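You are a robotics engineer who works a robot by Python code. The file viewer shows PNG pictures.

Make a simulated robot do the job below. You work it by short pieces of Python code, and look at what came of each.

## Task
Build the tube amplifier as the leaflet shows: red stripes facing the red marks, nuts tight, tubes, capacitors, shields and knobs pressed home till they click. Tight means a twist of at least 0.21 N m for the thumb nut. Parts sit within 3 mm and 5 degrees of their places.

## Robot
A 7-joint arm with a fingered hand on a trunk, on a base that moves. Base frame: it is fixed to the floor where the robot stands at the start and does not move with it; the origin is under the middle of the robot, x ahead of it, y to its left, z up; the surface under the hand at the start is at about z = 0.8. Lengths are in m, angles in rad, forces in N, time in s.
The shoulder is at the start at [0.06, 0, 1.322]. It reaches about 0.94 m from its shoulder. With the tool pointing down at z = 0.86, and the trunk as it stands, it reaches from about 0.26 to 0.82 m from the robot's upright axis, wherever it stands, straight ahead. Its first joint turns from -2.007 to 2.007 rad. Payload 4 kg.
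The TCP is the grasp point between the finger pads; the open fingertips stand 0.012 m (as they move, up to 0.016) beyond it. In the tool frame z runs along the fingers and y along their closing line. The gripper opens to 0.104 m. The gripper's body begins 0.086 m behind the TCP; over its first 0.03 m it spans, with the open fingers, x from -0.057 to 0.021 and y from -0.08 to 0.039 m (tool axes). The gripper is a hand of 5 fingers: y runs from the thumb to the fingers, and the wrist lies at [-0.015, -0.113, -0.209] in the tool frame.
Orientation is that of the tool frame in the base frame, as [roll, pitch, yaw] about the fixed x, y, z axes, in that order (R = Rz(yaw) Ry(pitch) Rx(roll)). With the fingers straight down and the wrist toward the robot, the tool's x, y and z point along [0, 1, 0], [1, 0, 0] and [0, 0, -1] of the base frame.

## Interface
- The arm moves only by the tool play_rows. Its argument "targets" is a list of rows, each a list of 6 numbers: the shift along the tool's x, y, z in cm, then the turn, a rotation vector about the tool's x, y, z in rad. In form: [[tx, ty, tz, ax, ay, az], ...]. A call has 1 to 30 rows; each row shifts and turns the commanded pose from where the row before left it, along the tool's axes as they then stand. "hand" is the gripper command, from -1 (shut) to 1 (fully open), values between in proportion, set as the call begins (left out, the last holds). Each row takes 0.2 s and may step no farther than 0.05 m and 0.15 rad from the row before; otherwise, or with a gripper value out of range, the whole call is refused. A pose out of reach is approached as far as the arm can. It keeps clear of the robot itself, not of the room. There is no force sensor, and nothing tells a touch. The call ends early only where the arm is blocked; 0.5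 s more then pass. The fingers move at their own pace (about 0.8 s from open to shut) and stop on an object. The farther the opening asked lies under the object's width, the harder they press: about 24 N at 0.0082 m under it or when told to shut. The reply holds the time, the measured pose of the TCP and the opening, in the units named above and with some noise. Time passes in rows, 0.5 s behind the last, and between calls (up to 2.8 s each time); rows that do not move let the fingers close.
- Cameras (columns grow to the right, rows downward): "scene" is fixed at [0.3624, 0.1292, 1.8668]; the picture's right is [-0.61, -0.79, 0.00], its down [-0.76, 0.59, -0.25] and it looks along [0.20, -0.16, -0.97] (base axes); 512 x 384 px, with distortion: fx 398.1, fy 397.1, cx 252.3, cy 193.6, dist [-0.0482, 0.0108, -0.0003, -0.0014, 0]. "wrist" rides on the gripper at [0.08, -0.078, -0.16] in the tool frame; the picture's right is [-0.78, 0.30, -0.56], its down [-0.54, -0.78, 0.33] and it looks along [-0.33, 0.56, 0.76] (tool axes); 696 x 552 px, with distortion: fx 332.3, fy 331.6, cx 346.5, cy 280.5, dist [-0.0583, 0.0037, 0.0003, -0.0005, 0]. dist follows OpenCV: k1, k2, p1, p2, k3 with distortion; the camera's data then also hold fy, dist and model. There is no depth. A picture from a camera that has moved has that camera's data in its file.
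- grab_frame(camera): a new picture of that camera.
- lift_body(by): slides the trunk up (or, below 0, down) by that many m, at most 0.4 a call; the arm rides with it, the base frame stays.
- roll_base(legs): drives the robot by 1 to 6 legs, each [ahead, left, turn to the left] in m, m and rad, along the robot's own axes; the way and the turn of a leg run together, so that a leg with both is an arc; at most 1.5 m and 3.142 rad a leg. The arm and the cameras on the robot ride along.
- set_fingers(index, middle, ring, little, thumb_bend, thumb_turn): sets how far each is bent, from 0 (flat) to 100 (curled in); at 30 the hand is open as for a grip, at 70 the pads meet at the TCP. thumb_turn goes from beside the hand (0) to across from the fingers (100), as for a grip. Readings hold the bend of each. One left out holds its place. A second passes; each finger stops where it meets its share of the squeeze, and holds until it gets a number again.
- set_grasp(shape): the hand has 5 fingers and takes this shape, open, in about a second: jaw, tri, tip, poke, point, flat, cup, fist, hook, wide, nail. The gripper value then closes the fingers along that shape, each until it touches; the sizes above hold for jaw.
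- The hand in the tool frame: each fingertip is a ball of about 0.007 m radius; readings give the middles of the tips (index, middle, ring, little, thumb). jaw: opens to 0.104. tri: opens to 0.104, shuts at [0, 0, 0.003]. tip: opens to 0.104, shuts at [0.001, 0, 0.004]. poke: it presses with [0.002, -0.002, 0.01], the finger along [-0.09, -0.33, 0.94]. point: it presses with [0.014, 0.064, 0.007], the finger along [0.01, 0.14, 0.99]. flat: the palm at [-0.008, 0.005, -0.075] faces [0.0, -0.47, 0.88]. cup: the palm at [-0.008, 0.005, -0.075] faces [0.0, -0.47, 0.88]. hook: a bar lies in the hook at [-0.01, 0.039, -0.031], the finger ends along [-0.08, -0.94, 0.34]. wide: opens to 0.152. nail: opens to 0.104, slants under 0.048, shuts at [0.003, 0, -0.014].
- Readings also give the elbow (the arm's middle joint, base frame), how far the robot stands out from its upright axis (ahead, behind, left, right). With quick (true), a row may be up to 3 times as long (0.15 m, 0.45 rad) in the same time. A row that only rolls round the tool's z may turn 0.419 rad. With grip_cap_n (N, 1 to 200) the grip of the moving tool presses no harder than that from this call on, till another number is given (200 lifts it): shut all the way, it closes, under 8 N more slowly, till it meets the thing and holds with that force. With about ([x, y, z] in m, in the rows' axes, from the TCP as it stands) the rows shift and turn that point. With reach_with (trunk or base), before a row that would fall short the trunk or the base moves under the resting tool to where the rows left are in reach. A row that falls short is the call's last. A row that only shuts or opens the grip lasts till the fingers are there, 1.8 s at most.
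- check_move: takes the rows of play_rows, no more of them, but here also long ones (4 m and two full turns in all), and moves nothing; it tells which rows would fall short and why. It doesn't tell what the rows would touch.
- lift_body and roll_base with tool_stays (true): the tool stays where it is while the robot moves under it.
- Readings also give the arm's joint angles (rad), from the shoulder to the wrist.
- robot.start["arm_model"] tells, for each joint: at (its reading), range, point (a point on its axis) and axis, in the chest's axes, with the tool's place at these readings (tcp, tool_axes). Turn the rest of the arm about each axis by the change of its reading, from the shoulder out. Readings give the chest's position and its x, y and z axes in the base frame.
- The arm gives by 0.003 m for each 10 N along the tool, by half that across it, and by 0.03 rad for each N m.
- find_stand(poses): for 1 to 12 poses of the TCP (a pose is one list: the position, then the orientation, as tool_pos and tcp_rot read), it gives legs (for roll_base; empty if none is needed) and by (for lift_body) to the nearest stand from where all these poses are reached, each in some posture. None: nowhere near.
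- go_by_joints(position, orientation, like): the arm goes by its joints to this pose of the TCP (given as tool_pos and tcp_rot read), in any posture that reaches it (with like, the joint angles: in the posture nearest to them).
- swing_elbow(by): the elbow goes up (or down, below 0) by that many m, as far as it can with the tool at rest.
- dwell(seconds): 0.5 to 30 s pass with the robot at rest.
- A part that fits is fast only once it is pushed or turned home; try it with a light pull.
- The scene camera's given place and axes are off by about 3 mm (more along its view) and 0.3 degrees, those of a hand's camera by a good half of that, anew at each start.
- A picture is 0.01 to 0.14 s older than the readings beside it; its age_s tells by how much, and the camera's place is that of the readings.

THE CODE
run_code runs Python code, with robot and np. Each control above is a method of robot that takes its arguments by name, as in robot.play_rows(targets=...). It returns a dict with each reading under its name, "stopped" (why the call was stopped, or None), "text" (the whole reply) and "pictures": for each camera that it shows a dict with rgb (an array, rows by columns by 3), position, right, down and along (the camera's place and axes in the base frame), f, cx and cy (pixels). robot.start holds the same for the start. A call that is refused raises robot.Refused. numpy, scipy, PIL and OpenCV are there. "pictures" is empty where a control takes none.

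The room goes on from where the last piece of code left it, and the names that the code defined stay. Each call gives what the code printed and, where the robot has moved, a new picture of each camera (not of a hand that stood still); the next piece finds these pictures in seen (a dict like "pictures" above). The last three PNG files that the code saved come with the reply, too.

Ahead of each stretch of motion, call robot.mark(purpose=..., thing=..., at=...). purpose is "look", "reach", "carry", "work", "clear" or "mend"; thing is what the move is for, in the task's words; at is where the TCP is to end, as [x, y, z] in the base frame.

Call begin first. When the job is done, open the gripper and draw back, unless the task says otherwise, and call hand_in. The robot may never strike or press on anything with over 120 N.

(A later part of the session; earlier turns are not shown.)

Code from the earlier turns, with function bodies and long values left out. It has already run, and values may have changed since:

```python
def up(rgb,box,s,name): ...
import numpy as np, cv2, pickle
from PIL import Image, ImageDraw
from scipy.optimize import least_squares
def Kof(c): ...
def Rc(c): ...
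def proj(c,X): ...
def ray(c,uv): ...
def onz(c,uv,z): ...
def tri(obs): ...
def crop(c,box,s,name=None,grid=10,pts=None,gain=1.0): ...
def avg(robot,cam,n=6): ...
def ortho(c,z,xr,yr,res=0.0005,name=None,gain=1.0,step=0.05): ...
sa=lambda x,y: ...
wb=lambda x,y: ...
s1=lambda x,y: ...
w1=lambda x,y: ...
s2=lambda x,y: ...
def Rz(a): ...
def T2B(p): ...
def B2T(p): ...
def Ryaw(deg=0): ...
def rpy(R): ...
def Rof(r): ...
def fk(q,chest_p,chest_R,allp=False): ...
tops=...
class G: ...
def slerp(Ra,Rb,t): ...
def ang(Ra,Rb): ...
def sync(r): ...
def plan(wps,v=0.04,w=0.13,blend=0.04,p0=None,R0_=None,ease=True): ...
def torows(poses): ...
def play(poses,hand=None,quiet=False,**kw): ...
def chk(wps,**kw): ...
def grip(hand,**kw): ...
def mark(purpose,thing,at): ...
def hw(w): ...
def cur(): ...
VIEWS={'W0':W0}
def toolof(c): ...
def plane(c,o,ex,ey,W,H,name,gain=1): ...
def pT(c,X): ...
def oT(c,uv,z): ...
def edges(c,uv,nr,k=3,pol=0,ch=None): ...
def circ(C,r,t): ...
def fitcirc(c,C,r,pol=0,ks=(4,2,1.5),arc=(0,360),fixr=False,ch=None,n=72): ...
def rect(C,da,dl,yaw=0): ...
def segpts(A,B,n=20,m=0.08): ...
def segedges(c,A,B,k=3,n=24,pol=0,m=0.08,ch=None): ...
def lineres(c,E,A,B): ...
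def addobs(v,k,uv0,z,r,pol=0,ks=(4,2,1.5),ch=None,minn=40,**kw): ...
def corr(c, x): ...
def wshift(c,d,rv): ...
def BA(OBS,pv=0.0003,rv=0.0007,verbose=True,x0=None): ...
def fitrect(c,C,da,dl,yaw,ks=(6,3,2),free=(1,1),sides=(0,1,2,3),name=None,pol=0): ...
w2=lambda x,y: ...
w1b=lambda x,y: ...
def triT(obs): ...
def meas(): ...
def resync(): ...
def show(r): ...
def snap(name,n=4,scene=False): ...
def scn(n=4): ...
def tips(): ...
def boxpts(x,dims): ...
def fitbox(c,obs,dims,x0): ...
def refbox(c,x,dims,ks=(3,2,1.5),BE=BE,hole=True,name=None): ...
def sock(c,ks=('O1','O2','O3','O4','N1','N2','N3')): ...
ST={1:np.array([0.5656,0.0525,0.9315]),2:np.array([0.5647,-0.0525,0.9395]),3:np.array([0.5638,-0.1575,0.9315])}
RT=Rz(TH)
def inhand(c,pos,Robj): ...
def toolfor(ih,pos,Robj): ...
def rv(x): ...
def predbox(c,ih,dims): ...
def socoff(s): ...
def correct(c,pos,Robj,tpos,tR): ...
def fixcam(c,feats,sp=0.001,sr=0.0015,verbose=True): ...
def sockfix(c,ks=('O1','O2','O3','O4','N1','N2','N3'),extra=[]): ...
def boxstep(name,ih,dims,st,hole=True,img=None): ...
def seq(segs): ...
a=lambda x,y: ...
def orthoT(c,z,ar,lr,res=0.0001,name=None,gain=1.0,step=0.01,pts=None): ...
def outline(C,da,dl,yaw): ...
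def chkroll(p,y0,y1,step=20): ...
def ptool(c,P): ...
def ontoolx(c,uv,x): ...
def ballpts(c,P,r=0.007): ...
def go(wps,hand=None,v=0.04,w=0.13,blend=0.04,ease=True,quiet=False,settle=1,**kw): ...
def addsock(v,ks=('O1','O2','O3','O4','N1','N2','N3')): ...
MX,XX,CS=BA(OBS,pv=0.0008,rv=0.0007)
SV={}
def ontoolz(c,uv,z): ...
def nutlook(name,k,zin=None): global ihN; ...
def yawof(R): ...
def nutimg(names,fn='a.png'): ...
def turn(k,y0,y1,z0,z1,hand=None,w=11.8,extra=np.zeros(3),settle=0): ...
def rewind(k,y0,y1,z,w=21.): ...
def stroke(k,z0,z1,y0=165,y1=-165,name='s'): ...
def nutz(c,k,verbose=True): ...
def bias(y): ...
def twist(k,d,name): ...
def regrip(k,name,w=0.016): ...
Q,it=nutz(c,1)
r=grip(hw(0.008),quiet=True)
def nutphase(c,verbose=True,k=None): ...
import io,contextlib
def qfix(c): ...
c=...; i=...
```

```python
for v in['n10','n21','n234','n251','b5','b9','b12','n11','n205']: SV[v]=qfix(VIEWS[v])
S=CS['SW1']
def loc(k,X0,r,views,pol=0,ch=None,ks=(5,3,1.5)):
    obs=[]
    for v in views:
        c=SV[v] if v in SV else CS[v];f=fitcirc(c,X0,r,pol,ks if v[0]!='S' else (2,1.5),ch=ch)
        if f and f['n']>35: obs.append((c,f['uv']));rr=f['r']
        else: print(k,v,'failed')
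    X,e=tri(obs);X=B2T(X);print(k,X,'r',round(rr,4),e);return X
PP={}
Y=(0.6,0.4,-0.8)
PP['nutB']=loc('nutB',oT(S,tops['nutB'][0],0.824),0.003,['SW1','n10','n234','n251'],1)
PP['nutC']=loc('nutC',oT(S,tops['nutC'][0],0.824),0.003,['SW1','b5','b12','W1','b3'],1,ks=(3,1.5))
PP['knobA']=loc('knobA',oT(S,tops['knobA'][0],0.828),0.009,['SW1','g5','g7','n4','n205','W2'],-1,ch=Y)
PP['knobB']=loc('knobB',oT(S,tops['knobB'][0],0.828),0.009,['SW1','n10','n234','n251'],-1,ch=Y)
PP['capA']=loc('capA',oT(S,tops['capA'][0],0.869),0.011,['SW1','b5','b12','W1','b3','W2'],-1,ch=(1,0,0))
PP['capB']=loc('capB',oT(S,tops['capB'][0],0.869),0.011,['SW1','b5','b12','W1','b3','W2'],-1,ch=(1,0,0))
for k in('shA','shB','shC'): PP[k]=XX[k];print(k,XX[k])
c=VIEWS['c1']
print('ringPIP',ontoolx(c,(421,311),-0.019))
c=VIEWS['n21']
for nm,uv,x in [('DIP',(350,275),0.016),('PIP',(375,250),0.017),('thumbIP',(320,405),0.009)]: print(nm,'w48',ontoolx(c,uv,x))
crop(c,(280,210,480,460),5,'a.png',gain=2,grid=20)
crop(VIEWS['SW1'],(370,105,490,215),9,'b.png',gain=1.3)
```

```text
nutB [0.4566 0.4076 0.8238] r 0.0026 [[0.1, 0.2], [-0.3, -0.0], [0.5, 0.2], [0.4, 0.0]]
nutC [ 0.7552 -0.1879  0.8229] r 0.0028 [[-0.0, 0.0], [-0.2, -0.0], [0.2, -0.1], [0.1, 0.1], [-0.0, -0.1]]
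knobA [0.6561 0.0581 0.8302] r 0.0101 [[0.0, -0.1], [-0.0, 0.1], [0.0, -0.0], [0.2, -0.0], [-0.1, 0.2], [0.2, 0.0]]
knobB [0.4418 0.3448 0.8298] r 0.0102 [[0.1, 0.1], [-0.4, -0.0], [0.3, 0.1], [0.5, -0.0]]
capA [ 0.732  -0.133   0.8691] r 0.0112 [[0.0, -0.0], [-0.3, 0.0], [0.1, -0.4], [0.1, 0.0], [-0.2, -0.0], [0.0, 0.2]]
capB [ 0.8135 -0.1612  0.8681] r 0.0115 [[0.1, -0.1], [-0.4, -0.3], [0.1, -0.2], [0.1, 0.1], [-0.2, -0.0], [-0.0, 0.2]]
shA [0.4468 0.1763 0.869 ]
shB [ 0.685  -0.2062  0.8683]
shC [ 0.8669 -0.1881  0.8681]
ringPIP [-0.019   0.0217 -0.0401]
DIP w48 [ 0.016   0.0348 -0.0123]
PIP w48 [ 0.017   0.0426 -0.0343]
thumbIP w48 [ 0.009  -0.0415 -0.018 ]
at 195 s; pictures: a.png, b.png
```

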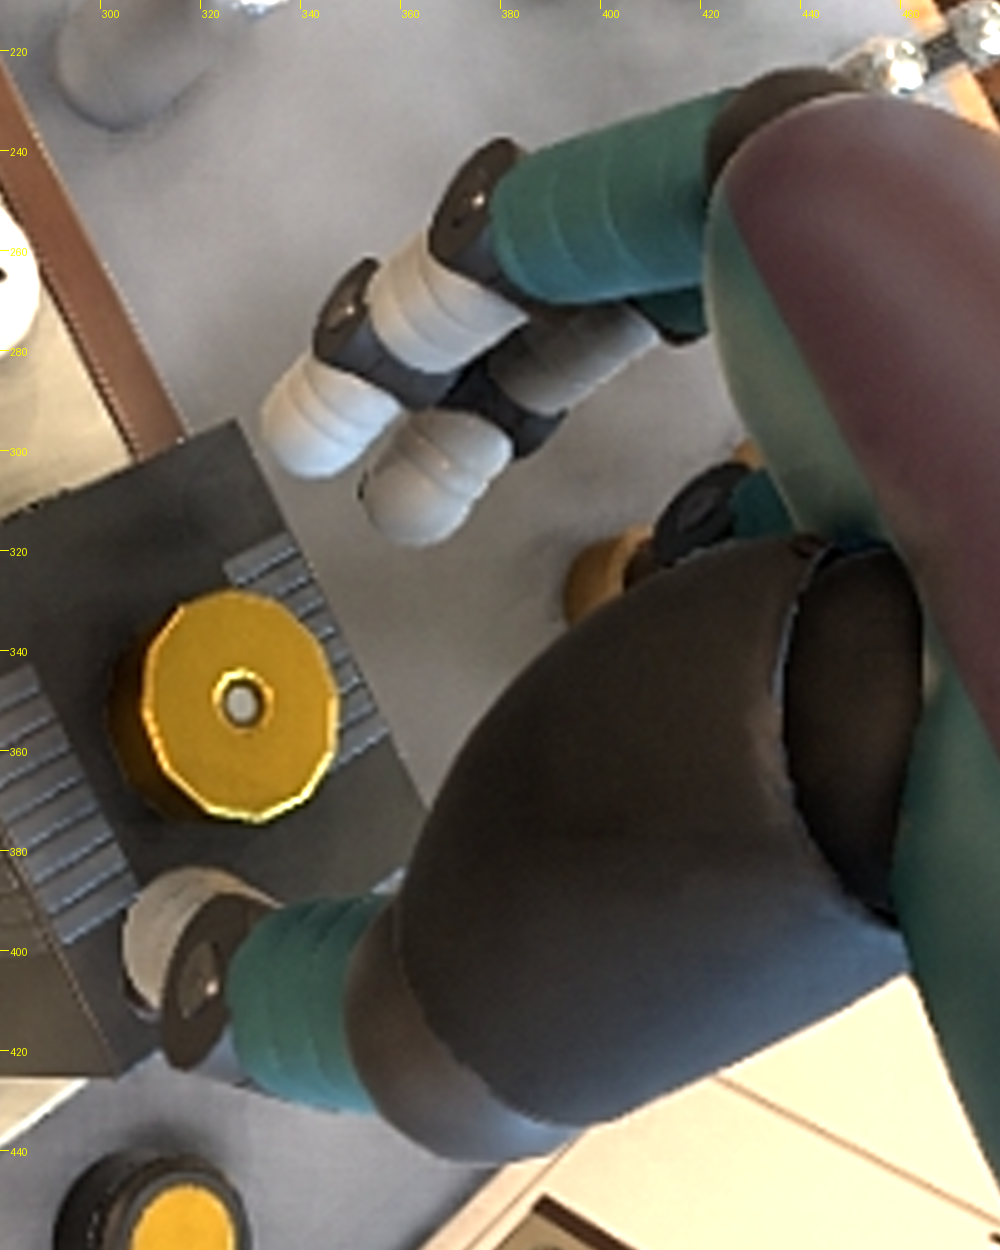

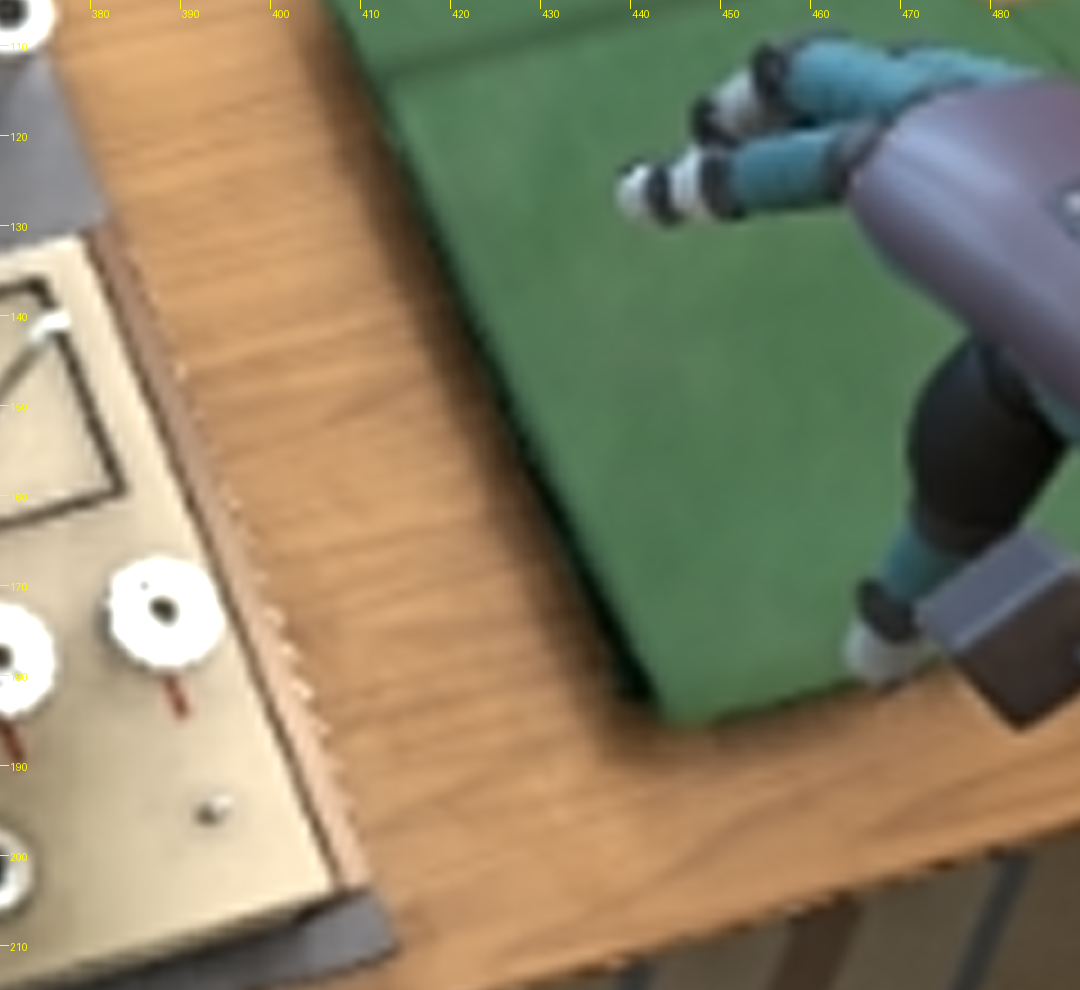

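```python
c=VIEWS['n4']
for nm,uv,x in [('DIP',(339.5,289),0.016),('PIP',(366,264),0.017),('thumbIP',(328.5,383),0.009)]: print(nm,'w20',ontoolx(c,uv,x))
def handsph(w):
    ty=w/2+0.007
    dy=np.interp(w,[0.022,0.048,0.06,0.076,0.102],[0.026,0.036,0.043,0.047,0.057]);py=np.interp(w,[0.022,0.048,0.076,0.102],[0.035,0.042,0.046,0.049])
    iy=np.interp(w,[0.022,0.048,0.06,0.102],[0.030,0.0415,0.046,0.058]);my=np.interp(w,[0.022,0.102],[0.043,0.055])
    ch=[]
    for x in(0.0085,-0.009): ch.append([(x,ty,0.004,0.0072),(x,dy,-0.012,0.0085),(x,py,-0.035,0.0095),(x,0.027,-0.076,0.012)])
    ch.append([(-0.027,0.026,-0.078,0.012),(-0.027,0.021,-0.040,0.0095),(-0.026,-0.002,-0.041,0.0085),(-0.026,-0.007,-0.055,0.0075)])
    ch.append([(-0.046,0.02,-0.085,0.012),(-0.043,0.017,-0.050,0.009),(-0.04,-0.003,-0.047,0.008),(-0.037,-0.008,-0.058,0.0075)])
    ch.append([(0,-ty,0.003,0.008),(0,-iy,-0.019,0.0105),(0,-my,-0.047,0.013),(0,-0.05,-0.08,0.02),(0,-0.055,-0.11,0.022)])
    for x in(0.003,-0.018,-0.04): ch.append([(x,0.02,-0.09,0.018),(x,-0.03,-0.118,0.02),(x*0.5-0.008,-0.07,-0.155,0.035)])
    ch.append([(-0.015,-0.07,-0.155,0.045),(-0.015,-0.113,-0.209,0.055)])
    ch.append([(0.08,-0.078,-0.165,0.035),(0.03,-0.09,-0.18,0.02)])
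    return np.vstack([np.linspace(a,b,6) for c_ in ch for a,b in zip(c_[:-1],c_[1:])])
OB={}
def cyl(k,p,r,top): OB[k]=('c',np.array(p[:2]),r,top)
def box(k,p,da,dl,top): OB[k]=('b',np.array(p[:2]),np.array([da/2,dl/2]),top)
for k in(1,2,3):
    box('T%d'%k,ST[k],0.08 if k==2 else 0.065,0.058,ST[k][2]-0.0135);cyl('nut%d'%k,ST[k],0.014,ST[k][2]+0.0015)
box('chassis',(0.505,-0.0505),0.218,0.335,0.859)
for k in('shA','shB','shC','capA','capB'): cyl(k,PP[k],0.015,0.869)
for k in('knobA','knobB'): cyl(k,PP[k],0.015,0.83)
for k in('nutB','nutC'): cyl(k,PP[k],0.014,0.824)
for k in['P1','P2','P3','P4']: PP[k]=oT(S,tops[k][0],0.815);cyl(k,PP[k],0.016,0.91)
for k in['s1','s2','s3']: PP[k]=oT(S,tops[k][0],0.815);cyl(k,PP[k],0.011,0.868)
def clear(p,R,w,skip=(),detail=False):
    H=handsph(w);Q=np.array(p)+B2T(H[:,:3]@R.T);res={}
    for k,o in OB.items():
        if k in skip: continue
        if o[0]=='c': h=np.linalg.norm(Q[:,:2]-o[1],axis=1)-o[2]
        else:
            d=np.abs(Q[:,:2]-o[1])-o[2];h=np.where(d.max(1)>0,np.linalg.norm(np.maximum(d,0),axis=1),d.max(1))
        v=Q[:,2]-o[3];d=np.where((h>0)&(v>0),np.hypot(h,v),np.maximum(h,v))-H[:,3];res[k]=d.min()
    n=np.array([-0.873,0,0.487]);e=np.array([0.487,0,0.873]);q=Q-[0.696,0,0.811]
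    d=np.sqrt(np.maximum(q@n,0)**2+np.maximum(np.maximum(-0.031-Q[:,1],Q[:,1]-0.39),0)**2+np.maximum(q@e-0.303,0)**2)-H[:,3];res['leaflet']=d.min()
    k=min(res,key=res.get);return (res[k],k)
def scan(p,w,skip=(),ys=range(-60,181,15)):
    print(np.round(p,3),w,' | '.join('%d:%.0f %s'%(y,clear(p,Ryaw(y),w,skip)[0]*1e3,clear(p,Ryaw(y),w,skip)[1]) for y in ys))
scan(np.r_[PP['nutB'][:2],0.8225],0.046,['nutB']);scan(np.r_[PP['nutC'][:2],0.8225],0.046,['nutC'])
for k in(2,3): scan(np.r_[ST[k][:2],ST[k][2]],0.05,['nut%d'%k,'T%d'%k],range(-180,181,30))
```

```text
DIP w20 [ 0.016   0.027  -0.0053]
PIP w20 [ 0.017   0.0345 -0.0296]
thumbIP w20 [ 0.009  -0.0306 -0.0187]
[0.457 0.408 0.822] 0.046 -60:14 knobB | -45:19 s2 | -30:11 s2 | -15:7 s2 | 0:8 s2 | 15:7 s2 | 30:13 s2 | 45:12 s2 | 60:5 s2 | 75:3 knobB | 90:5 knobB | 105:12 knobB | 120:20 s2 | 135:23 s2 | 150:11 s2 | 165:2 s2 | 180:-1 s2
[ 0.755 -0.188  0.822] 0.046 -60:-12 capA | -45:-4 capA | -30:8 capA | -15:9 capB | 0:0 capB | 15:-3 capB | 30:-2 capB | 45:-2 capB | 60:6 capB | 75:1 capB | 90:-5 capA | 105:-7 capA | 120:-7 capA | 135:-5 capA | 150:2 capA | 165:-3 capA | 180:-6 capA
[ 0.566 -0.051  0.941] 0.05 -180:62 T1 | -150:48 T3 | -120:40 T3 | -90:39 T1 | -60:40 T3 | -30:48 T3 | 0:62 T3 | 30:48 T1 | 60:40 T1 | 90:39 T3 | 120:40 T1 | 150:48 T1 | 180:62 T1
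[ 0.565 -0.156  0.933] 0.05 -180:55 nut2 | -150:49 T2 | -120:36 T2 | -90:31 T2 | -60:36 T2 | -30:49 T2 | 0:60 T2 | 30:44 T2 | 60:35 T2 | 90:34 T2 | 120:34 T2 | 150:44 T2 | 180:55 nut2
at 195 s; pictures: none, as the robot has not moved
```

```python
mark('clear','thumb nut',(ST[1][0],ST[1][1],0.96))
p=cur()
r=play(seq([(p+[0,0,0.018],None,0.008)]),hand=hw(0.03),quiet=True)
nb=PP['nutB'];mark('reach','second thumb nut',(nb[0],nb[1],0.8225))
chk([((0.55,0.1,0.985),Ryaw(60)),((nb[0],nb[1],0.95),Ryaw(130)),((nb[0],nb[1],0.8225),Ryaw(130))])
r=go([((p[0],p[1]+0.01,0.985),Ryaw(55)),((nb[0],nb[1],0.95),Ryaw(130)),((nb[0],nb[1],0.85),Ryaw(130))],hand=hw(0.046),settle=2);tips()
def nutpick(name,X):
    c=snap(name,3);f=fitcirc(c,X,0.003,1,(6,3,1.5));it=c['tool'][1].T@(T2B(f['C'])-c['tool'][0]);print('nut',f['C'],f['r'],f['n'],'in tool',it*1e3);return c,f['C'],it
c,C,it=nutpick('m1',np.r_[nb[:2],0.824])
```

```text
every row is in reach
fingertips at the last pose, as now bent (base frame): [[0.562, 0.226, 0.821], [0.579, 0.231, 0.821], [0.603, 0.208, 0.88], [0.615, 0.211, 0.887], [0.585, 0.185, 0.821]]
t 200.3 cmd [0.4566 0.4076 0.85  ] err mm [ 2.5  -1.47  1.82] deg [0.43 0.12 0.04] w 0.044 q [-0.58  1.4   0.02  1.3  -2.15 -0.8   0.61] stop None
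[52.0, 52.0, 95.0, 96.0, 53.0, 100.0] [[0.0089, 0.0294, 0.0047], [-0.0094, 0.0297, 0.0041], [0.0004, -0.0304, 0.0033]]
nut [0.4577 0.4077 0.824 ] 0.0030206198118094838 72 in tool [ 0.1554  1.8789 27.8335]
at 200 s; pictures: scene, wrist
```

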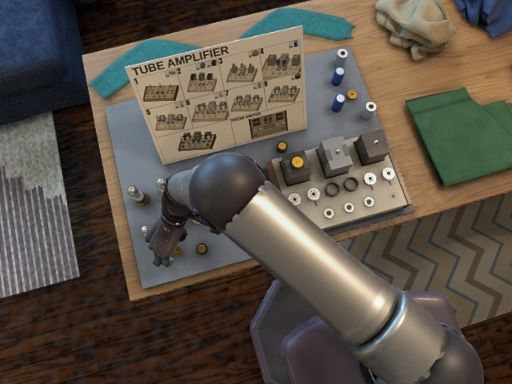

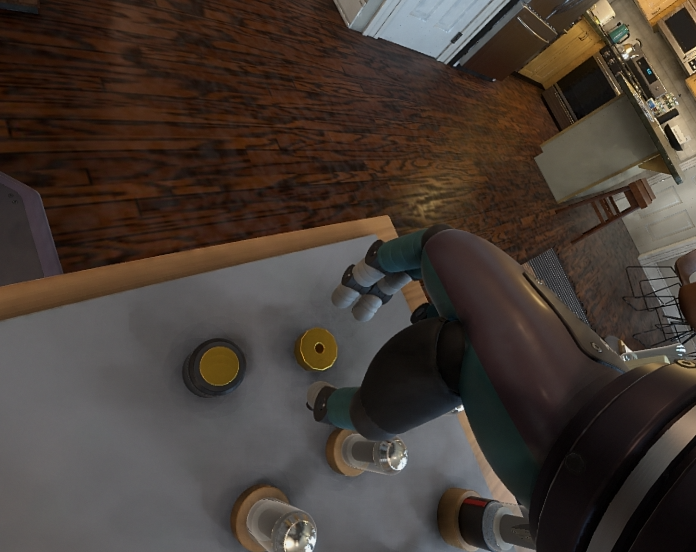

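```python
def toit(it,want,v=0.012,**kw):
    p=B2T(G.p+G.R@(it-np.array(want)));q=cur()
    return go([(np.r_[p[:2],q[2]+0.35*(p[2]-q[2])],None),(p,None)],v=v,blend=0.005,**kw)
r=toit(it,(0.0005,-0.0008,-0.0015))
c,C,it=nutpick('m2',np.r_[nb[:2],0.824])
if np.abs(it-[0.0005,-0.0008,-0.0015]).max()<0.0022:
    r=grip(hw(0.012));tips();c,C,it=nutpick('m3',np.r_[nb[:2],0.824]);ihN=inhand(c,C,np.eye(3))
    del OB['nutB']
    mark('carry','second thumb nut',(ST[2][0],ST[2][1],0.948))
    poses=[(T2B(cur()+[0,0,z]),G.R) for z in(0.004,0.014)]
    ps=plan([(T2B((nb[0],nb[1],0.96)),Ryaw(130)),(T2B((0.53,0.12,0.995)),Ryaw(150)),(T2B((ST[2][0],ST[2][1],0.995)),Ryaw(165)),(T2B((ST[2][0],ST[2][1],0.966)),Ryaw(165))],v=0.04,blend=0.04,p0=poses[-1][0])
    r=play(poses+ps+ps[-1:]*2);tips()
    G.k=2;c,top=nutlook('m4',2);nutimg(['m3','m4'])
```

```text
t 201.7 cmd [0.4551 0.4099 0.8207] err mm [ 2.33 -0.28  2.09] deg [0.39 0.04 0.05] w 0.044 q [-0.59  1.48  0.02  1.23 -2.14 -0.79  0.6 ] stop None
nut [0.4583 0.4078 0.824 ] 0.003036085189341526 72 in tool [ 0.532  -1.9815 -1.2554]
t 203.8 cmd [0.4551 0.4099 0.8207] err mm [ 1.89 -0.24  2.82] deg [ 0.41  0.06 -0.03] w 0.0206 q [-0.59  1.48  0.02  1.23 -2.14 -0.79  0.6 ] stop None
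[61.0, 63.0, 100.0, 100.0, 63.0, 100.0] [[0.01, 0.018, 0.0034], [-0.0088, 0.0188, 0.0033], [0.0, -0.0157, 0.0015]]
nut [0.4553 0.4123 0.824 ] 0.0030341456879139955 72 in tool [-0.3924  3.1515 -0.4908]
t 208.9 cmd [ 0.566 -0.051  0.966] err mm [ 1.39 -1.64  0.83] deg [ 0.24 -0.29 -0.1 ] w 0.0204 q [-0.12  1.33 -0.6   1.19 -2.54 -1.47 -0.31] stop None
[62.0, 63.0, 100.0, 100.0, 63.0, 100.0] [[0.01, 0.018, 0.0034], [-0.0088, 0.0188, 0.0033], [0.0, -0.0157, 0.0015]]
fix n 5 rms 0.03 true-cmd mm [ 0.65 -0.96  2.06] [ 0.3  -0.24 -0.08]
hole uv [344.23 339.15] n 72 top-stud [-1.84  0.28 27.93] pred [-2.29  0.24 27.93]
at 209 s; pictures: scene, wrist, a.png
```

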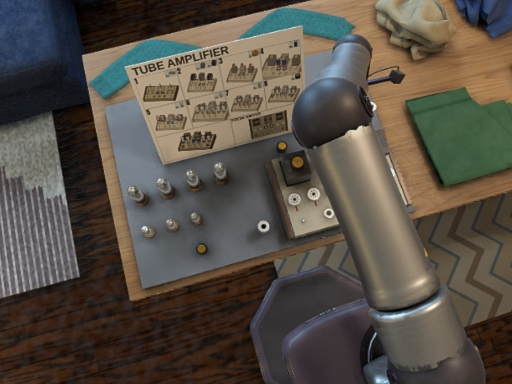

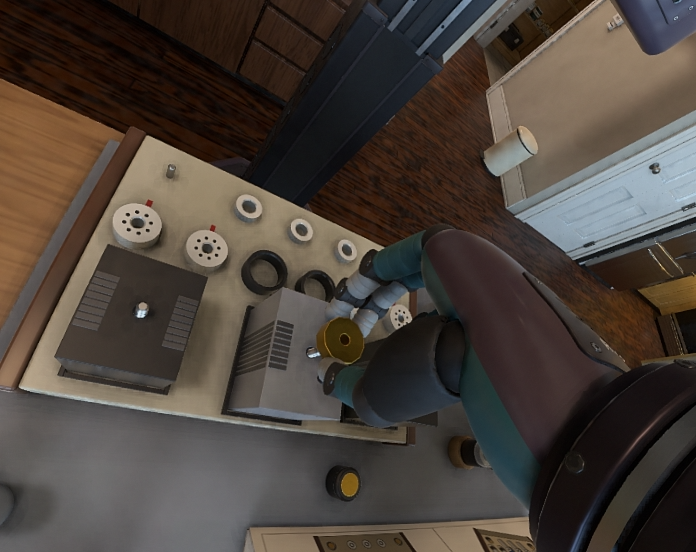

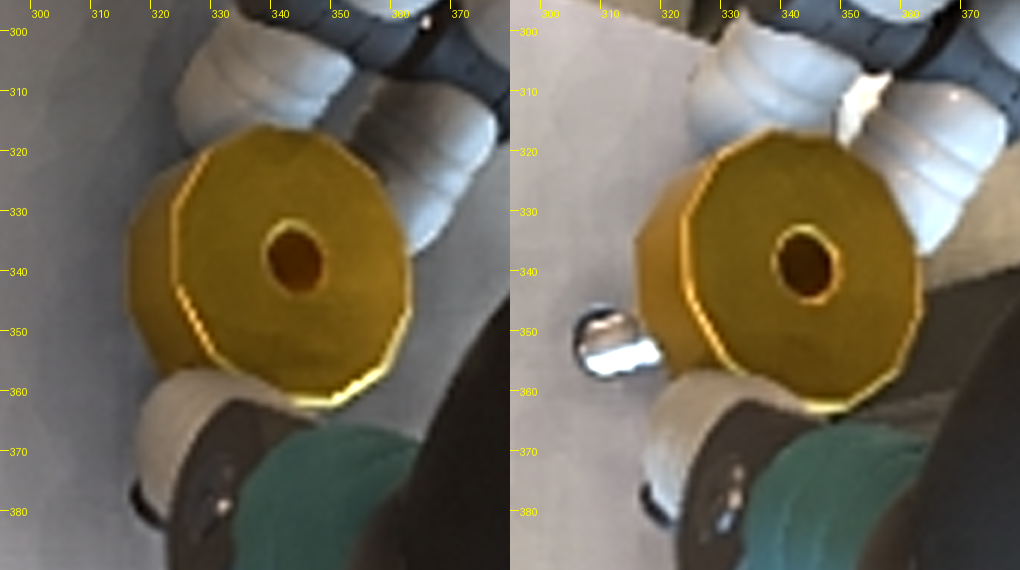

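```python
Fz=np.diag([1,-1,-1.])
def toolcam(c):
    p,R=c['tool'];d=dict(c);M=RT@Fz@R.T;d['position']=M@(c['position']-p);A=Rc(c)@M.T;d['right'],d['down'],d['along']=A;return d
def nutsize(c,it):
    d=toolcam(c);f=fitcirc(d,Fz@it,0.003,1,(4,2,1.5));C=f['C']
    tt=np.radians(np.arange(0,360,2.));uv=pT(d,circ(C,0.0137,tt));nr=uv-pT(d,C);nr/=np.linalg.norm(nr,axis=1,keepdims=True)
    E,g=edges(d,uv,nr,2,-1,ch=(0.6,0.4,-0.8));dg=np.degrees(tt);Q=oT(d,E,C[2])-C;rr=np.hypot(Q[:,0],Q[:,1])
    out=[np.median(rr[(dg>a)&(dg<b)&(g>2)])*1e3 for a,b in[(120,150),(150,180),(180,210),(210,240),(240,270),(270,300),(300,330)]]
    print(np.round(Fz@C*1e3,2),np.round(out,2),'hole r',round(f['r']*1e3,2));return f
for v,it in[('n3',(0.001,-0.001,-0.0012)),('n4',(0.001,-0.0015,-0.0012)),('n6',(0.001,-0.001,-0.0012)),('m2',(0.0005,-0.002,-0.0012)),('m3',(0,0.0028,-0.0012)),('m4',(0,0.0025,-0.0012))]:
    print(v,end=' ');nutsize(VIEWS[v],np.array(it))
ims=[]
for v,it in[('n4',(0.001,-0.0015,-0.0012)),('m4',(0,0.0024,-0.0012))]:
    d=toolcam(VIEWS[v]);C=fitcirc(d,Fz@np.array(it),0.003,1,(4,2,1.5))['C']
    ims.append(np.array(orthoT(d,C[2],(C[0]-0.024,C[0]+0.024),(C[1]-0.024,C[1]+0.024),res=0.00007,gain=1.6,step=0.005,pts=np.vstack([circ(C,0.014,np.linspace(0,6.28,60)),oT(d,pT(d,circ(C-[0,0,0.01],0.014,np.linspace(0,6.28,30))),C[2])])))[:685,:685])
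Image.fromarray(np.hstack(ims)).save('a.png')
```

```text
n3 [ 0.87 -1.01 -1.2 ] [13.74 13.71 13.67 13.48 13.17 13.13 13.75] hole r 3.18
n4 [ 0.95 -1.46 -1.2 ] [13.84 13.69 13.52 13.37 12.55 13.56 13.77] hole r 2.97
n6 [ 1.54 -1.2  -1.2 ] [13.83 13.77 13.74 12.93 12.87 12.62 13.85] hole r 2.99
m2 [ 0.5  -1.96 -1.2 ] [13.81 13.89 13.8  13.75 13.77 13.69 13.69] hole r 3.03
m3 [-0.03  2.8  -1.2 ] [14.16 14.27 14.13 13.78 13.79 13.63 13.63] hole r 3.01
m4 [-0.19  2.38 -1.2 ] [14.23 14.25 14.26 13.39 13.57 13.88 14.04] hole r 3.02
at 209 s; pictures: a.png
```

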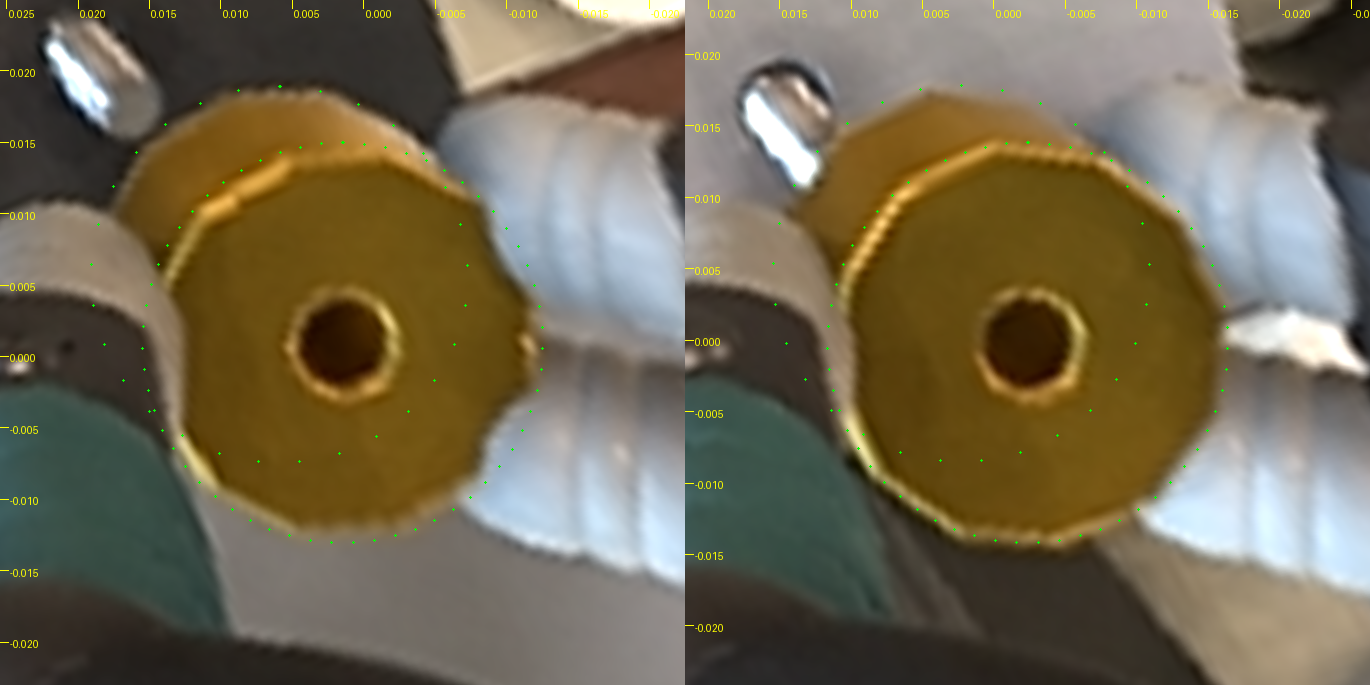

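```python
def fitnut(c,it,Rn=0.0141,Hn=0.0097,free=False,img=None,x0=None,verbose=True):
    d=toolcam(c);C=fitcirc(d,Fz@np.array(it),0.003,1,(4,2,1.5))['C']
    cam=B2T(d['position']);best=None
    def model(x):
        R=rv([x[3],x[4],0]);a=x[5]+np.radians(np.arange(13)*30);V=np.c_[np.cos(a),np.sin(a),0*a]*x[6]
        return x[:3]+V@R.T,x[:3]+(V-[0,0,x[7]])@R.T,R
    ph=None
    for ph in np.radians([0,10,20]):
        x=np.r_[C,0,0,ph,Rn,Hn] if x0 is None else x0.copy()
        for k in(2.5,2,1.5,1.5):
            T,B,R=model(x);items=[]
            for i in range(12):
                m=(T[i]+T[i+1])/2-x[:3];an=np.degrees(np.arctan2(m[1],m[0]))%360
                facing=(m@(cam-x[:3]-m))>0
                if 62<an<118: continue   # thumb
                if not facing: items.append((0,i,segedges(d,T[i],T[i+1],k,n=7,m=0.15,pol=0)))
                else: items.append((1,i,segedges(d,B[i],B[i+1],k,n=7,m=0.15,pol=0)))
            hh=fitcirc(d,x[:3],0.003,1,(2,1.5))
            def f(y):
                T,B,R=model(y);L=(T,B)
                return np.concatenate([lineres(d,E,L[w][i],L[w][i+1]) for w,i,E in items if len(E)]+[4*(pT(d,y[:3])[0]-hh['uv']),[(y[6]-Rn)*(1 if free else 1e5),(y[7]-Hn)*(1 if free else 1e5)],np.array([y[2]-C[2],y[3]/50,y[4]/50])*(1e5 if free else 50)])
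            o=least_squares(f,x,loss='cauchy',f_scale=0.3,x_scale=[1e-3]*3+[.02]*3+[1e-3]*2);x=o.x
        sc=o.cost/len(o.fun)
        if best is None or sc<best[0]: best=(sc,x,items)
    sc,x,items=best;T,B,R=model(x);ax=Fz@R[:,2]
    if verbose: print('top',np.round(Fz@x[:3]*1e3,2),'up axis in tool deg',np.round(np.degrees(ax[:2]),1),'R,H',np.round(x[6:]*1e3,2),'score',round(sc,4))
    if img: crop(c,(305,305,375,380),12,img,gain=1.6,pts=np.vstack([pT(d,segpts(L[i],L[i+1],6,0)) for L in(T,B) for i in range(12)]))
    return Fz@x[:3],Fz@R
fitnut(VIEWS['m2'],(0.0005,-0.002,-0.0015),free=True);fitnut(VIEWS['n2'],(0,-0.0007,-0.0012),free=True);fitnut(VIEWS['n4'],(0.001,-0.0015,-0.0012),free=True)
for v,it in[('m2',(0.0005,-0.002,-0.0012)),('n4',(0.001,-0.0015,-0.0012)),('n6',(0.001,-0.001,-0.0012)),('m3',(0,0.0028,-0.0012)),('m4',(0,0.0025,-0.0012))]:
    print(v,end=' ');ihx=fitnut(VIEWS[v],it,img='a.png')
```

```text
top [ 0.62 -2.11 -1.5 ] up axis in tool deg [-0.  0.] R,H [14.12  8.95] score 0.0255
top [ 0.58 -1.24 -1.2 ] up axis in tool deg [ 0. -0.] R,H [14.03 10.32] score 0.0043
top [ 1.62 -1.81 -1.2 ] up axis in tool deg [-0. -0.] R,H [13.75  9.4 ] score 0.0299
m2 top [ 0.08 -1.71 -1.16] up axis in tool deg [-2.2  1.2] R,H [14.1  9.7] score 0.0257
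n4 top [-0.38  0.01  2.58] up axis in tool deg [-0.8  0.3] R,H [14.1  9.7] score 0.029
n6 top [-0.38  1.04  4.65] up axis in tool deg [4.1 0.9] R,H [14.1  9.7] score 0.0352
m3 top [-2.62  5.41  4.33] up axis in tool deg [ 1.2 -3.5] R,H [14.1  9.7] score 0.0212
m4 top [-0.81  2.3  -0.94] up axis in tool deg [-0.3  0.2] R,H [14.1  9.7] score 0.0192
at 209 s; pictures: a.png
```

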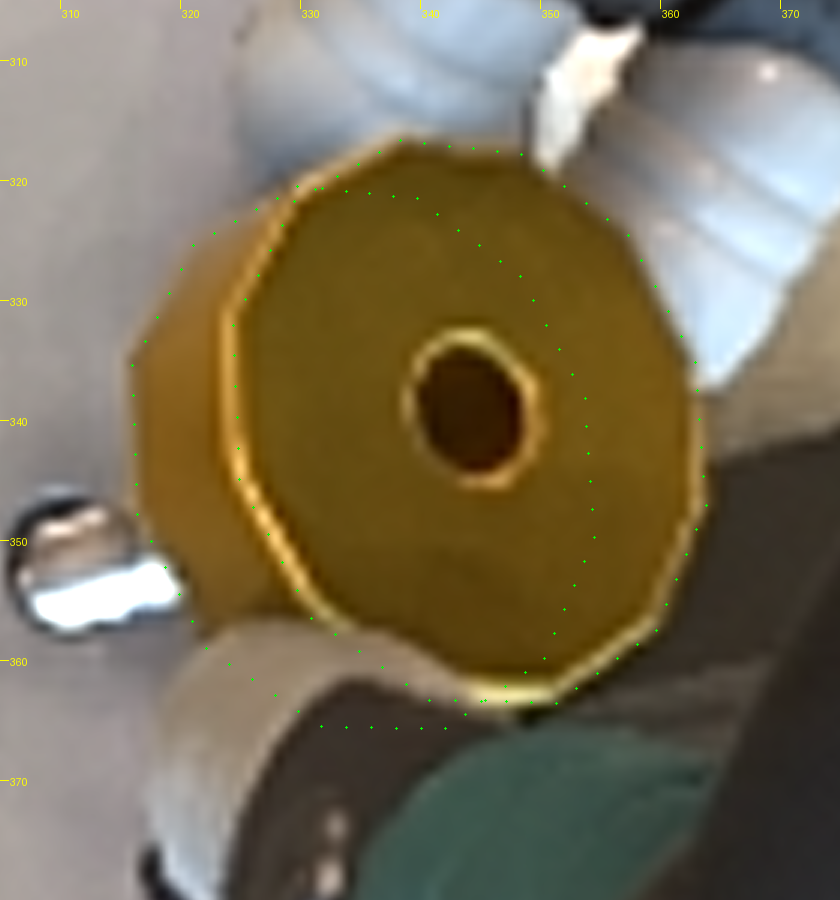

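```python
ihN=(np.array([0.0,0.0022,-0.0015]),ihN[1])
c=qfix(VIEWS['m4']);p,R=c['tool'];top=B2T(p+R@ihN[0]);print((top-ST[2])*1e3)
r=go([(cur()+ST[2]+[0,0,0.017]-top,None)],v=0.005,ease=False,settle=2)
c,top=nutlook('m5',2)
```

```text
[-1.4756 -0.3941 28.9421]
t 210.0 cmd [ 0.5675 -0.0506  0.9541] err mm [ 1.85 -0.48  1.02] deg [ 0.29 -0.23 -0.24] w 0.0204 q [-0.12  1.36 -0.6   1.17 -2.53 -1.46 -0.3 ] stop None
fix n 5 rms 0.02 true-cmd mm [ 0.77 -0.56  1.08] [ 0.33 -0.19 -0.12]
hole uv [344.23 339.14] n 72 top-stud [ 0.09  0.43 16.03] pred [ 0.11  0.4  16.03]
at 210 s; pictures: scene, wrist
```

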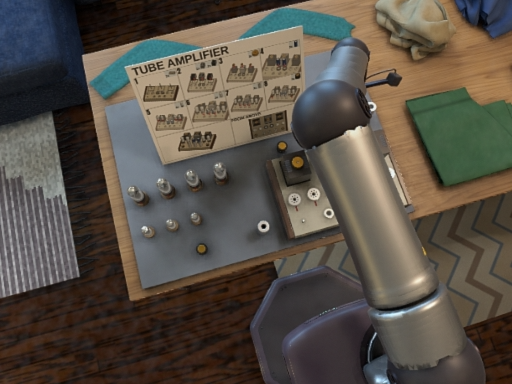

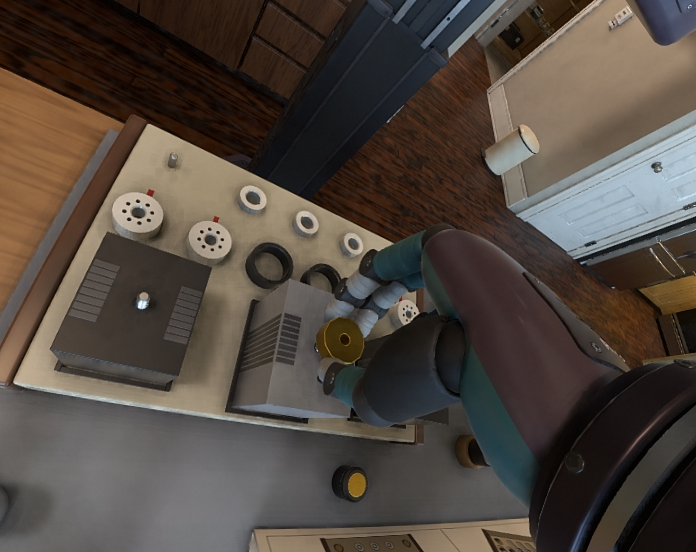

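```python
p=cur()+np.r_[(ST[2]-top)[:2],0]
r=play(seq([(p+[0,0,-0.001],None,0.002),(p+[0,0,-0.0122],None,0.002),(p+[0,0,-0.0122],None,0.002)]))
c,top=nutlook('m6',2);G.nz=ST[2][2]+0.0057;Q,it=nutz(c,2);nutphase(c);nutimg(['m5','m6'])
```

```text
t 211.7 cmd [ 0.5674 -0.051   0.9419] err mm [ 2.48 -0.23  1.34] deg [ 0.4  -0.09 -0.24] w 0.0204 q [-0.11  1.39 -0.59  1.15 -2.52 -1.45 -0.3 ] stop None
fix n 5 rms 0.03 true-cmd mm [ 0.23 -0.33  1.48] [ 0.43 -0.04 -0.15]
hole uv [344.91 339.68] n 72 top-stud [-0.33  0.74  4.24] pred [-0.51  0.2   4.24]
nut-stud [0.05 0.03 5.34] in tool [ 0.01  1.62 -2.61] chest z 1.3239
yaw 164.8 phase 9.0 world phase 23.8 score 0.47 1.37 centre [0.05 1.66]
at 212 s; pictures: scene, wrist, a.png
```

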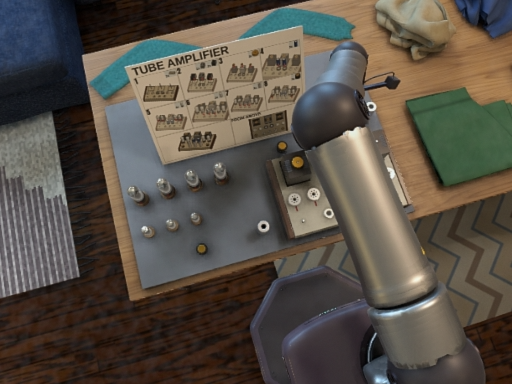

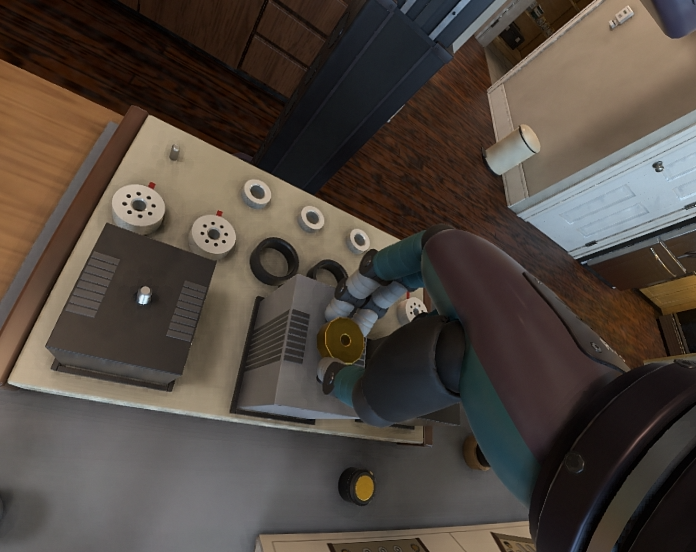

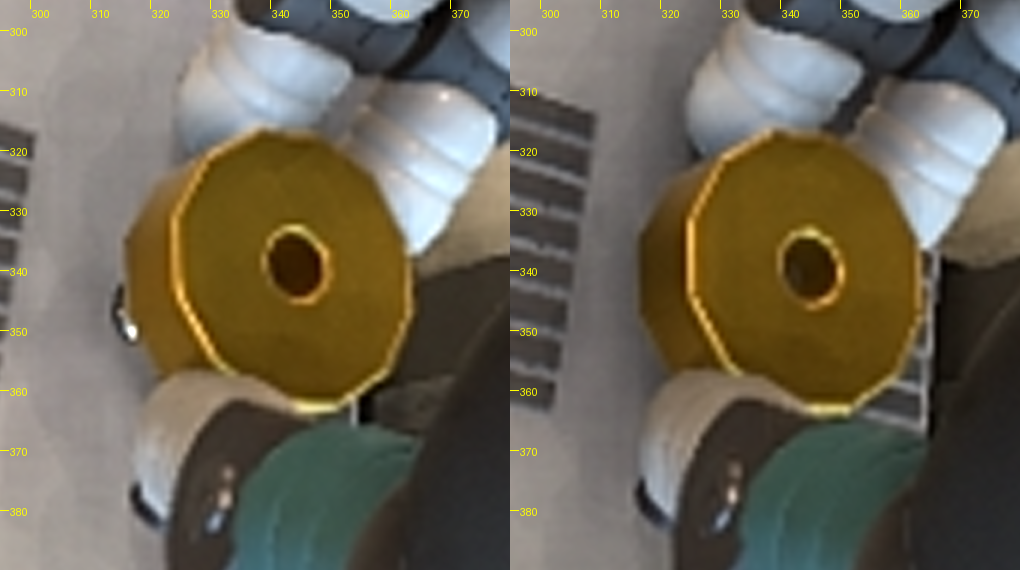

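```python
def turn(k,y0,y1,dz,w=12.6,pre=0.0):
    n=min(30,int(np.ceil(abs(y1-y0)/w))+1);wt=np.ones(n);wt[0]=wt[-1]=.5;s=np.cumsum(wt)/wt.sum();ps=[]
    z0=cur()[2];b0=cur()+B2T(G.R@np.r_[G.it[:2],0])-ST[k];b0[2]=0   # present offset of the aim from the stud
    for u in s:
        y=y0+u*(y1-y0);R=Ryaw(y);p=np.r_[ST[k][:2],0]-B2T(R@np.r_[G.it[:2],0])+b0*np.interp(y,[-60,y0],[0.4,1]);p[2]=z0+u*dz+pre*min(1,u*10);ps.append((T2B(p),R))
    return play(ps,quick=True)
G.it=it.copy()
mark('work','second thumb nut',(ST[2][0],ST[2][1],0.941))
r=turn(2,165,-190,-0.0009,pre=-0.001);tips();print(r['joints allow a turn about the tool\'s z of'] if 'joints allow a turn about the tool\'s z of' in r else '')
c=sockfix(snap('m7',3));nutz(c,2);nutphase(c);nutimg(['m6','m7'])
```

```text
t 218.2 cmd [ 0.5676 -0.0511  0.94  ] err mm [-0.82 -0.73  1.31] deg [0.18 0.16 0.22] w 0.0199 q [-0.32  1.57 -1.02  1.16  0.99  1.63  2.6 ] stop None
[63.0, 63.0, 100.0, 100.0, 62.0, 100.0] [[0.0082, 0.0168, 0.0033], [-0.009, 0.0163, 0.0023], [0.001, -0.0171, 0.0025]]
[0.524, -6.283]
fix n 4 rms 0.04 true-cmd mm [-0.35 -0.39  2.19] [0.23 0.18 0.24]
nut-stud [0.22 0.15 4.55] in tool [-0.5   1.06 -3.01] chest z 1.3192
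yaw 170.2 phase 11.5 world phase 1.7 score 0.38 1.17 centre [-0.31  1.26]
at 218 s; pictures: scene, wrist, a.png
```

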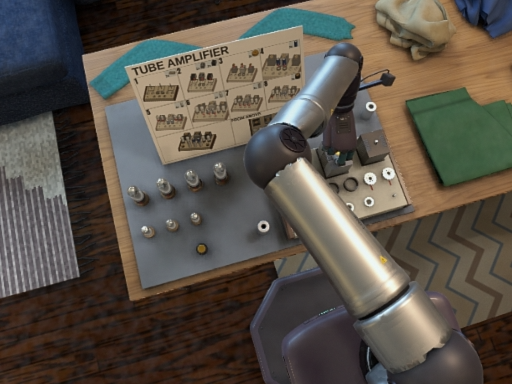

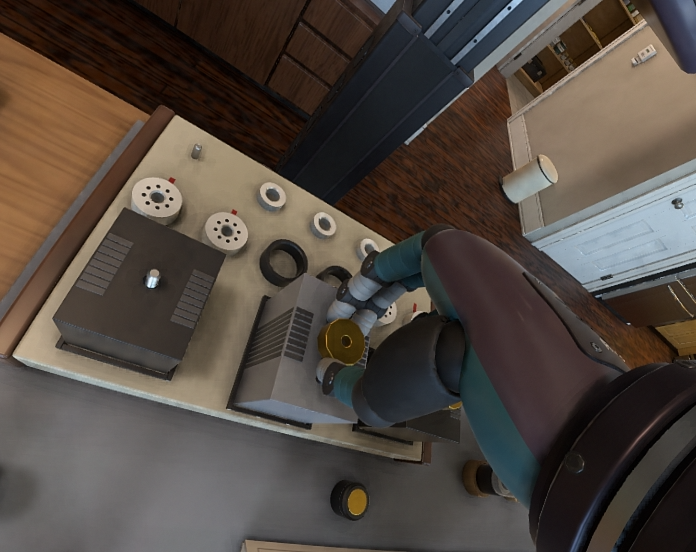

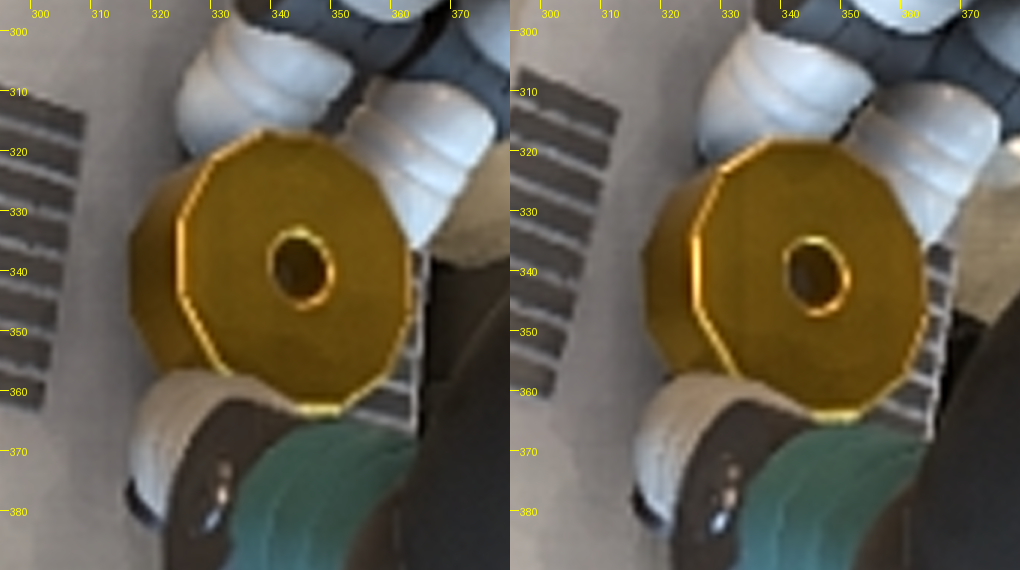

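```python
def rewind(k,y0,y1,w=22.):
    p=cur()+B2T(G.R@np.r_[G.it[:2],0])*0.5
    n=int(np.ceil(abs(y1-y0)/w))+2;wt=np.ones(n);wt[0]=wt[-1]=.35;wt[1]=wt[-2]=.7;s=np.cumsum(wt)/wt.sum()
    r=play([(G.p,G.R)],hand=hw(0.050),quiet=True)
    ps=[(T2B(p),Ryaw(y0))]+[(T2B(p),Ryaw(y0+u*(y1-y0))) for u in s]
    return play(ps+ps[-1:],quiet=True)
def regrip(k,name,w=0.015):
    c=qfix(snap(name+'o',2));Q,it=nutz(c,k)
    d=it-np.array([0.0005,0.0003,-0.002]);p=G.p+G.R@d
    r=play([(p,G.R)],hand=hw(w),quiet=True);r=grip(hw(w),quiet=True)
    c=sockfix(snap(name+'a',2));Q,it=nutz(c,k);G.it=np.array([0.0005,0.0003,0]);nutphase(c)
def fullstroke(k,name,y0=-190,y1=172,y2=-190):
    rewind(k,y0,y1);regrip(k,name)
    r=turn(k,y1,y2,(y2-y1)/360*0.001);tips()
    G.nz+=(y2-y1)/360*0.001;c=sockfix(snap(name+'b',3));nutz(c,k);nutphase(c)
fullstroke(2,'m8')
if abs(G.r['fingertips'][4][0])<0.005: fullstroke(2,'m9')
```

```text
nut-stud [0.19 0.14 4.76] in tool [-1.63  1.35 -3.73] chest z 1.3178
fix n 4 rms 0.03 true-cmd mm [ 0.83 -1.45  1.12] [ 0.43 -0.05  0.14]
nut-stud [0.08 0.06 4.59] in tool [ 0.83  0.62 -2.4 ] chest z 1.3178
yaw 172.1 phase 9.5 world phase 1.6 score 0.34 1.08 centre [0.9 0.7]
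t 232.6 cmd [ 0.5663 -0.0498  0.9407] err mm [ 0.96 -0.37  1.33] deg [0.   0.1  0.29] w 0.0203 q [-0.3   1.54 -0.97  1.17  0.93  1.6   2.62] stop None
[63.0, 64.0, 100.0, 100.0, 62.0, 100.0] [[0.0091, 0.0163, 0.0042], [-0.0103, 0.0167, 0.0035], [-0.001, -0.0182, 0.0032]]
fix n 4 rms 0.03 true-cmd mm [ 0.06 -1.15  1.76] [0.01 0.13 0.38]
nut-stud [0.09 0.06 3.52] in tool [-0.    0.21 -1.68] chest z 1.3159
yaw 170.4 phase 16.5 world phase 6.9 score 0.37 1.19 centre [0.07 0.29]
nut-stud [0.2  0.14 3.54] in tool [-1.08  0.54 -0.73] chest z 1.3179
fix n 4 rms 0.03 true-cmd mm [ 0.19 -1.51  2.24] [ 0.15  0.14 -0.05]
nut-stud [0.1  0.07 3.35] in tool [ 0.97 -0.02 -2.31] chest z 1.3179
yaw 172.0 phase 14.5 world phase 6.5 score 0.4 1.28 centre [1.05 0.06]
t 247.3 cmd [ 0.5663 -0.0497  0.9384] err mm [ 0.56 -0.52  2.35] deg [0.25 0.05 0.01] w 0.0189 q [-0.3   1.55 -0.98  1.16  0.96  1.6   2.61] stop None
[62.0, 63.0, 100.0, 100.0, 62.0, 100.0] [[0.0091, 0.0161, 0.0039], [-0.0085, 0.0163, 0.0033], [-0.0004, -0.018, 0.0032]]
fix n 4 rms 0.04 true-cmd mm [ 0.34 -1.03  3.16] [0.28 0.07 0.21]
nut-stud [0.09 0.06 2.09] in tool [ 0.26  0.45 -1.12] chest z 1.3201
yaw 170.2 phase 17.5 world phase 7.7 score 0.35 1.1 centre [0.34 0.53]
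at 247 s; pictures: scene, wrist
```

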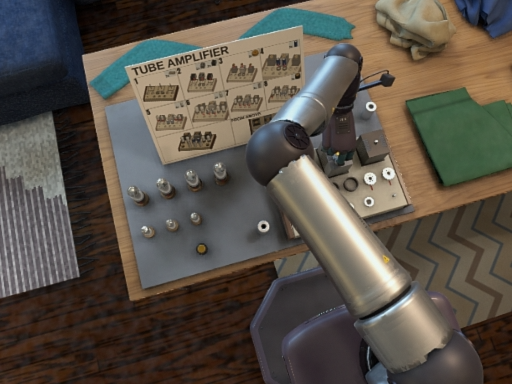

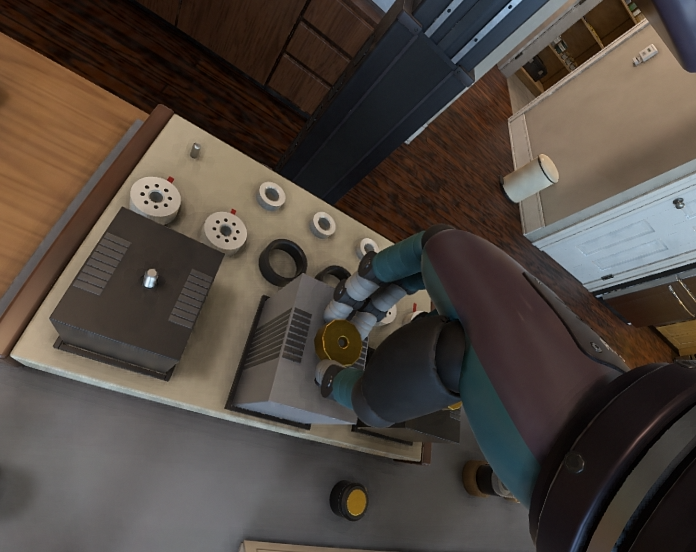

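```python
rewind(2,-190,172);regrip(2,'m10')
r=turn(2,172,-15,-0.0005);tips();c=sockfix(snap('m10b',3));nutz(c,2);nutphase(c)
r=turn(2,-15,-30,0);tips();c=sockfix(snap('m10c',3));nutz(c,2);nutphase(c)
```

```text
nut-stud [0.24 0.17 2.48] in tool [-0.44  0.75 -0.83] chest z 1.3166
fix n 4 rms 0.03 true-cmd mm [ 0.53 -1.9   3.41] [0.25 0.11 0.24]
nut-stud [0.14 0.1  2.08] in tool [ 0.07  0.13 -2.04] chest z 1.3166
yaw 172.2 phase 15.0 world phase 7.2 score 0.3 1.08 centre [0.18 0.25]
t 258.9 cmd [ 0.5653 -0.0506  0.9367] err mm [ 1.26 -1.21  3.56] deg [ 0.18 -0.22  0.09] w 0.0191 q [-0.13  1.12 -0.43  2.02 -0.35 -0.64  0.68] stop None
[63.0, 63.0, 100.0, 100.0, 62.0, 100.0] [[0.0098, 0.016, 0.0034], [-0.0091, 0.0155, 0.0047], [-0.0002, -0.0192, 0.0027]]
fix n 3 rms 0.02 true-cmd mm [ 1.41 -1.22  3.4 ] [ 0.19 -0.22  0.16]
nut-stud [0.04 0.02 1.53] in tool [ 0.64 -0.81 -1.99] chest z 1.3192
yaw -14.8 phase 19.5 world phase 4.7 score 1.13 1.52 centre [ 0.61 -0.84]
t 260.0 cmd [ 0.5653 -0.0506  0.9367] err mm [ 1.88 -0.57  4.31] deg [ 0.06 -0.12  0.31] w 0.0193 q [-0.24  1.12 -0.44  2.01 -0.07 -0.5   0.74] stop None
[64.0, 63.0, 100.0, 100.0, 62.0, 100.0] [[0.0092, 0.0143, 0.0035], [-0.0091, 0.0155, 0.0047], [-0.001, -0.019, 0.0025]]
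fix n 3 rms 0.03 true-cmd mm [ 1.56 -0.96  3.63] [ 0.08 -0.11  0.38]
nut-stud [-0.08 -0.02  1.95] in tool [ 0.06 -1.03 -2.18] chest z 1.3192
yaw -29.6 phase 18.5 world phase 18.9 score 0.89 1.43 centre [ 0.12 -0.97]
at 260 s; pictures: scene, wrist
```

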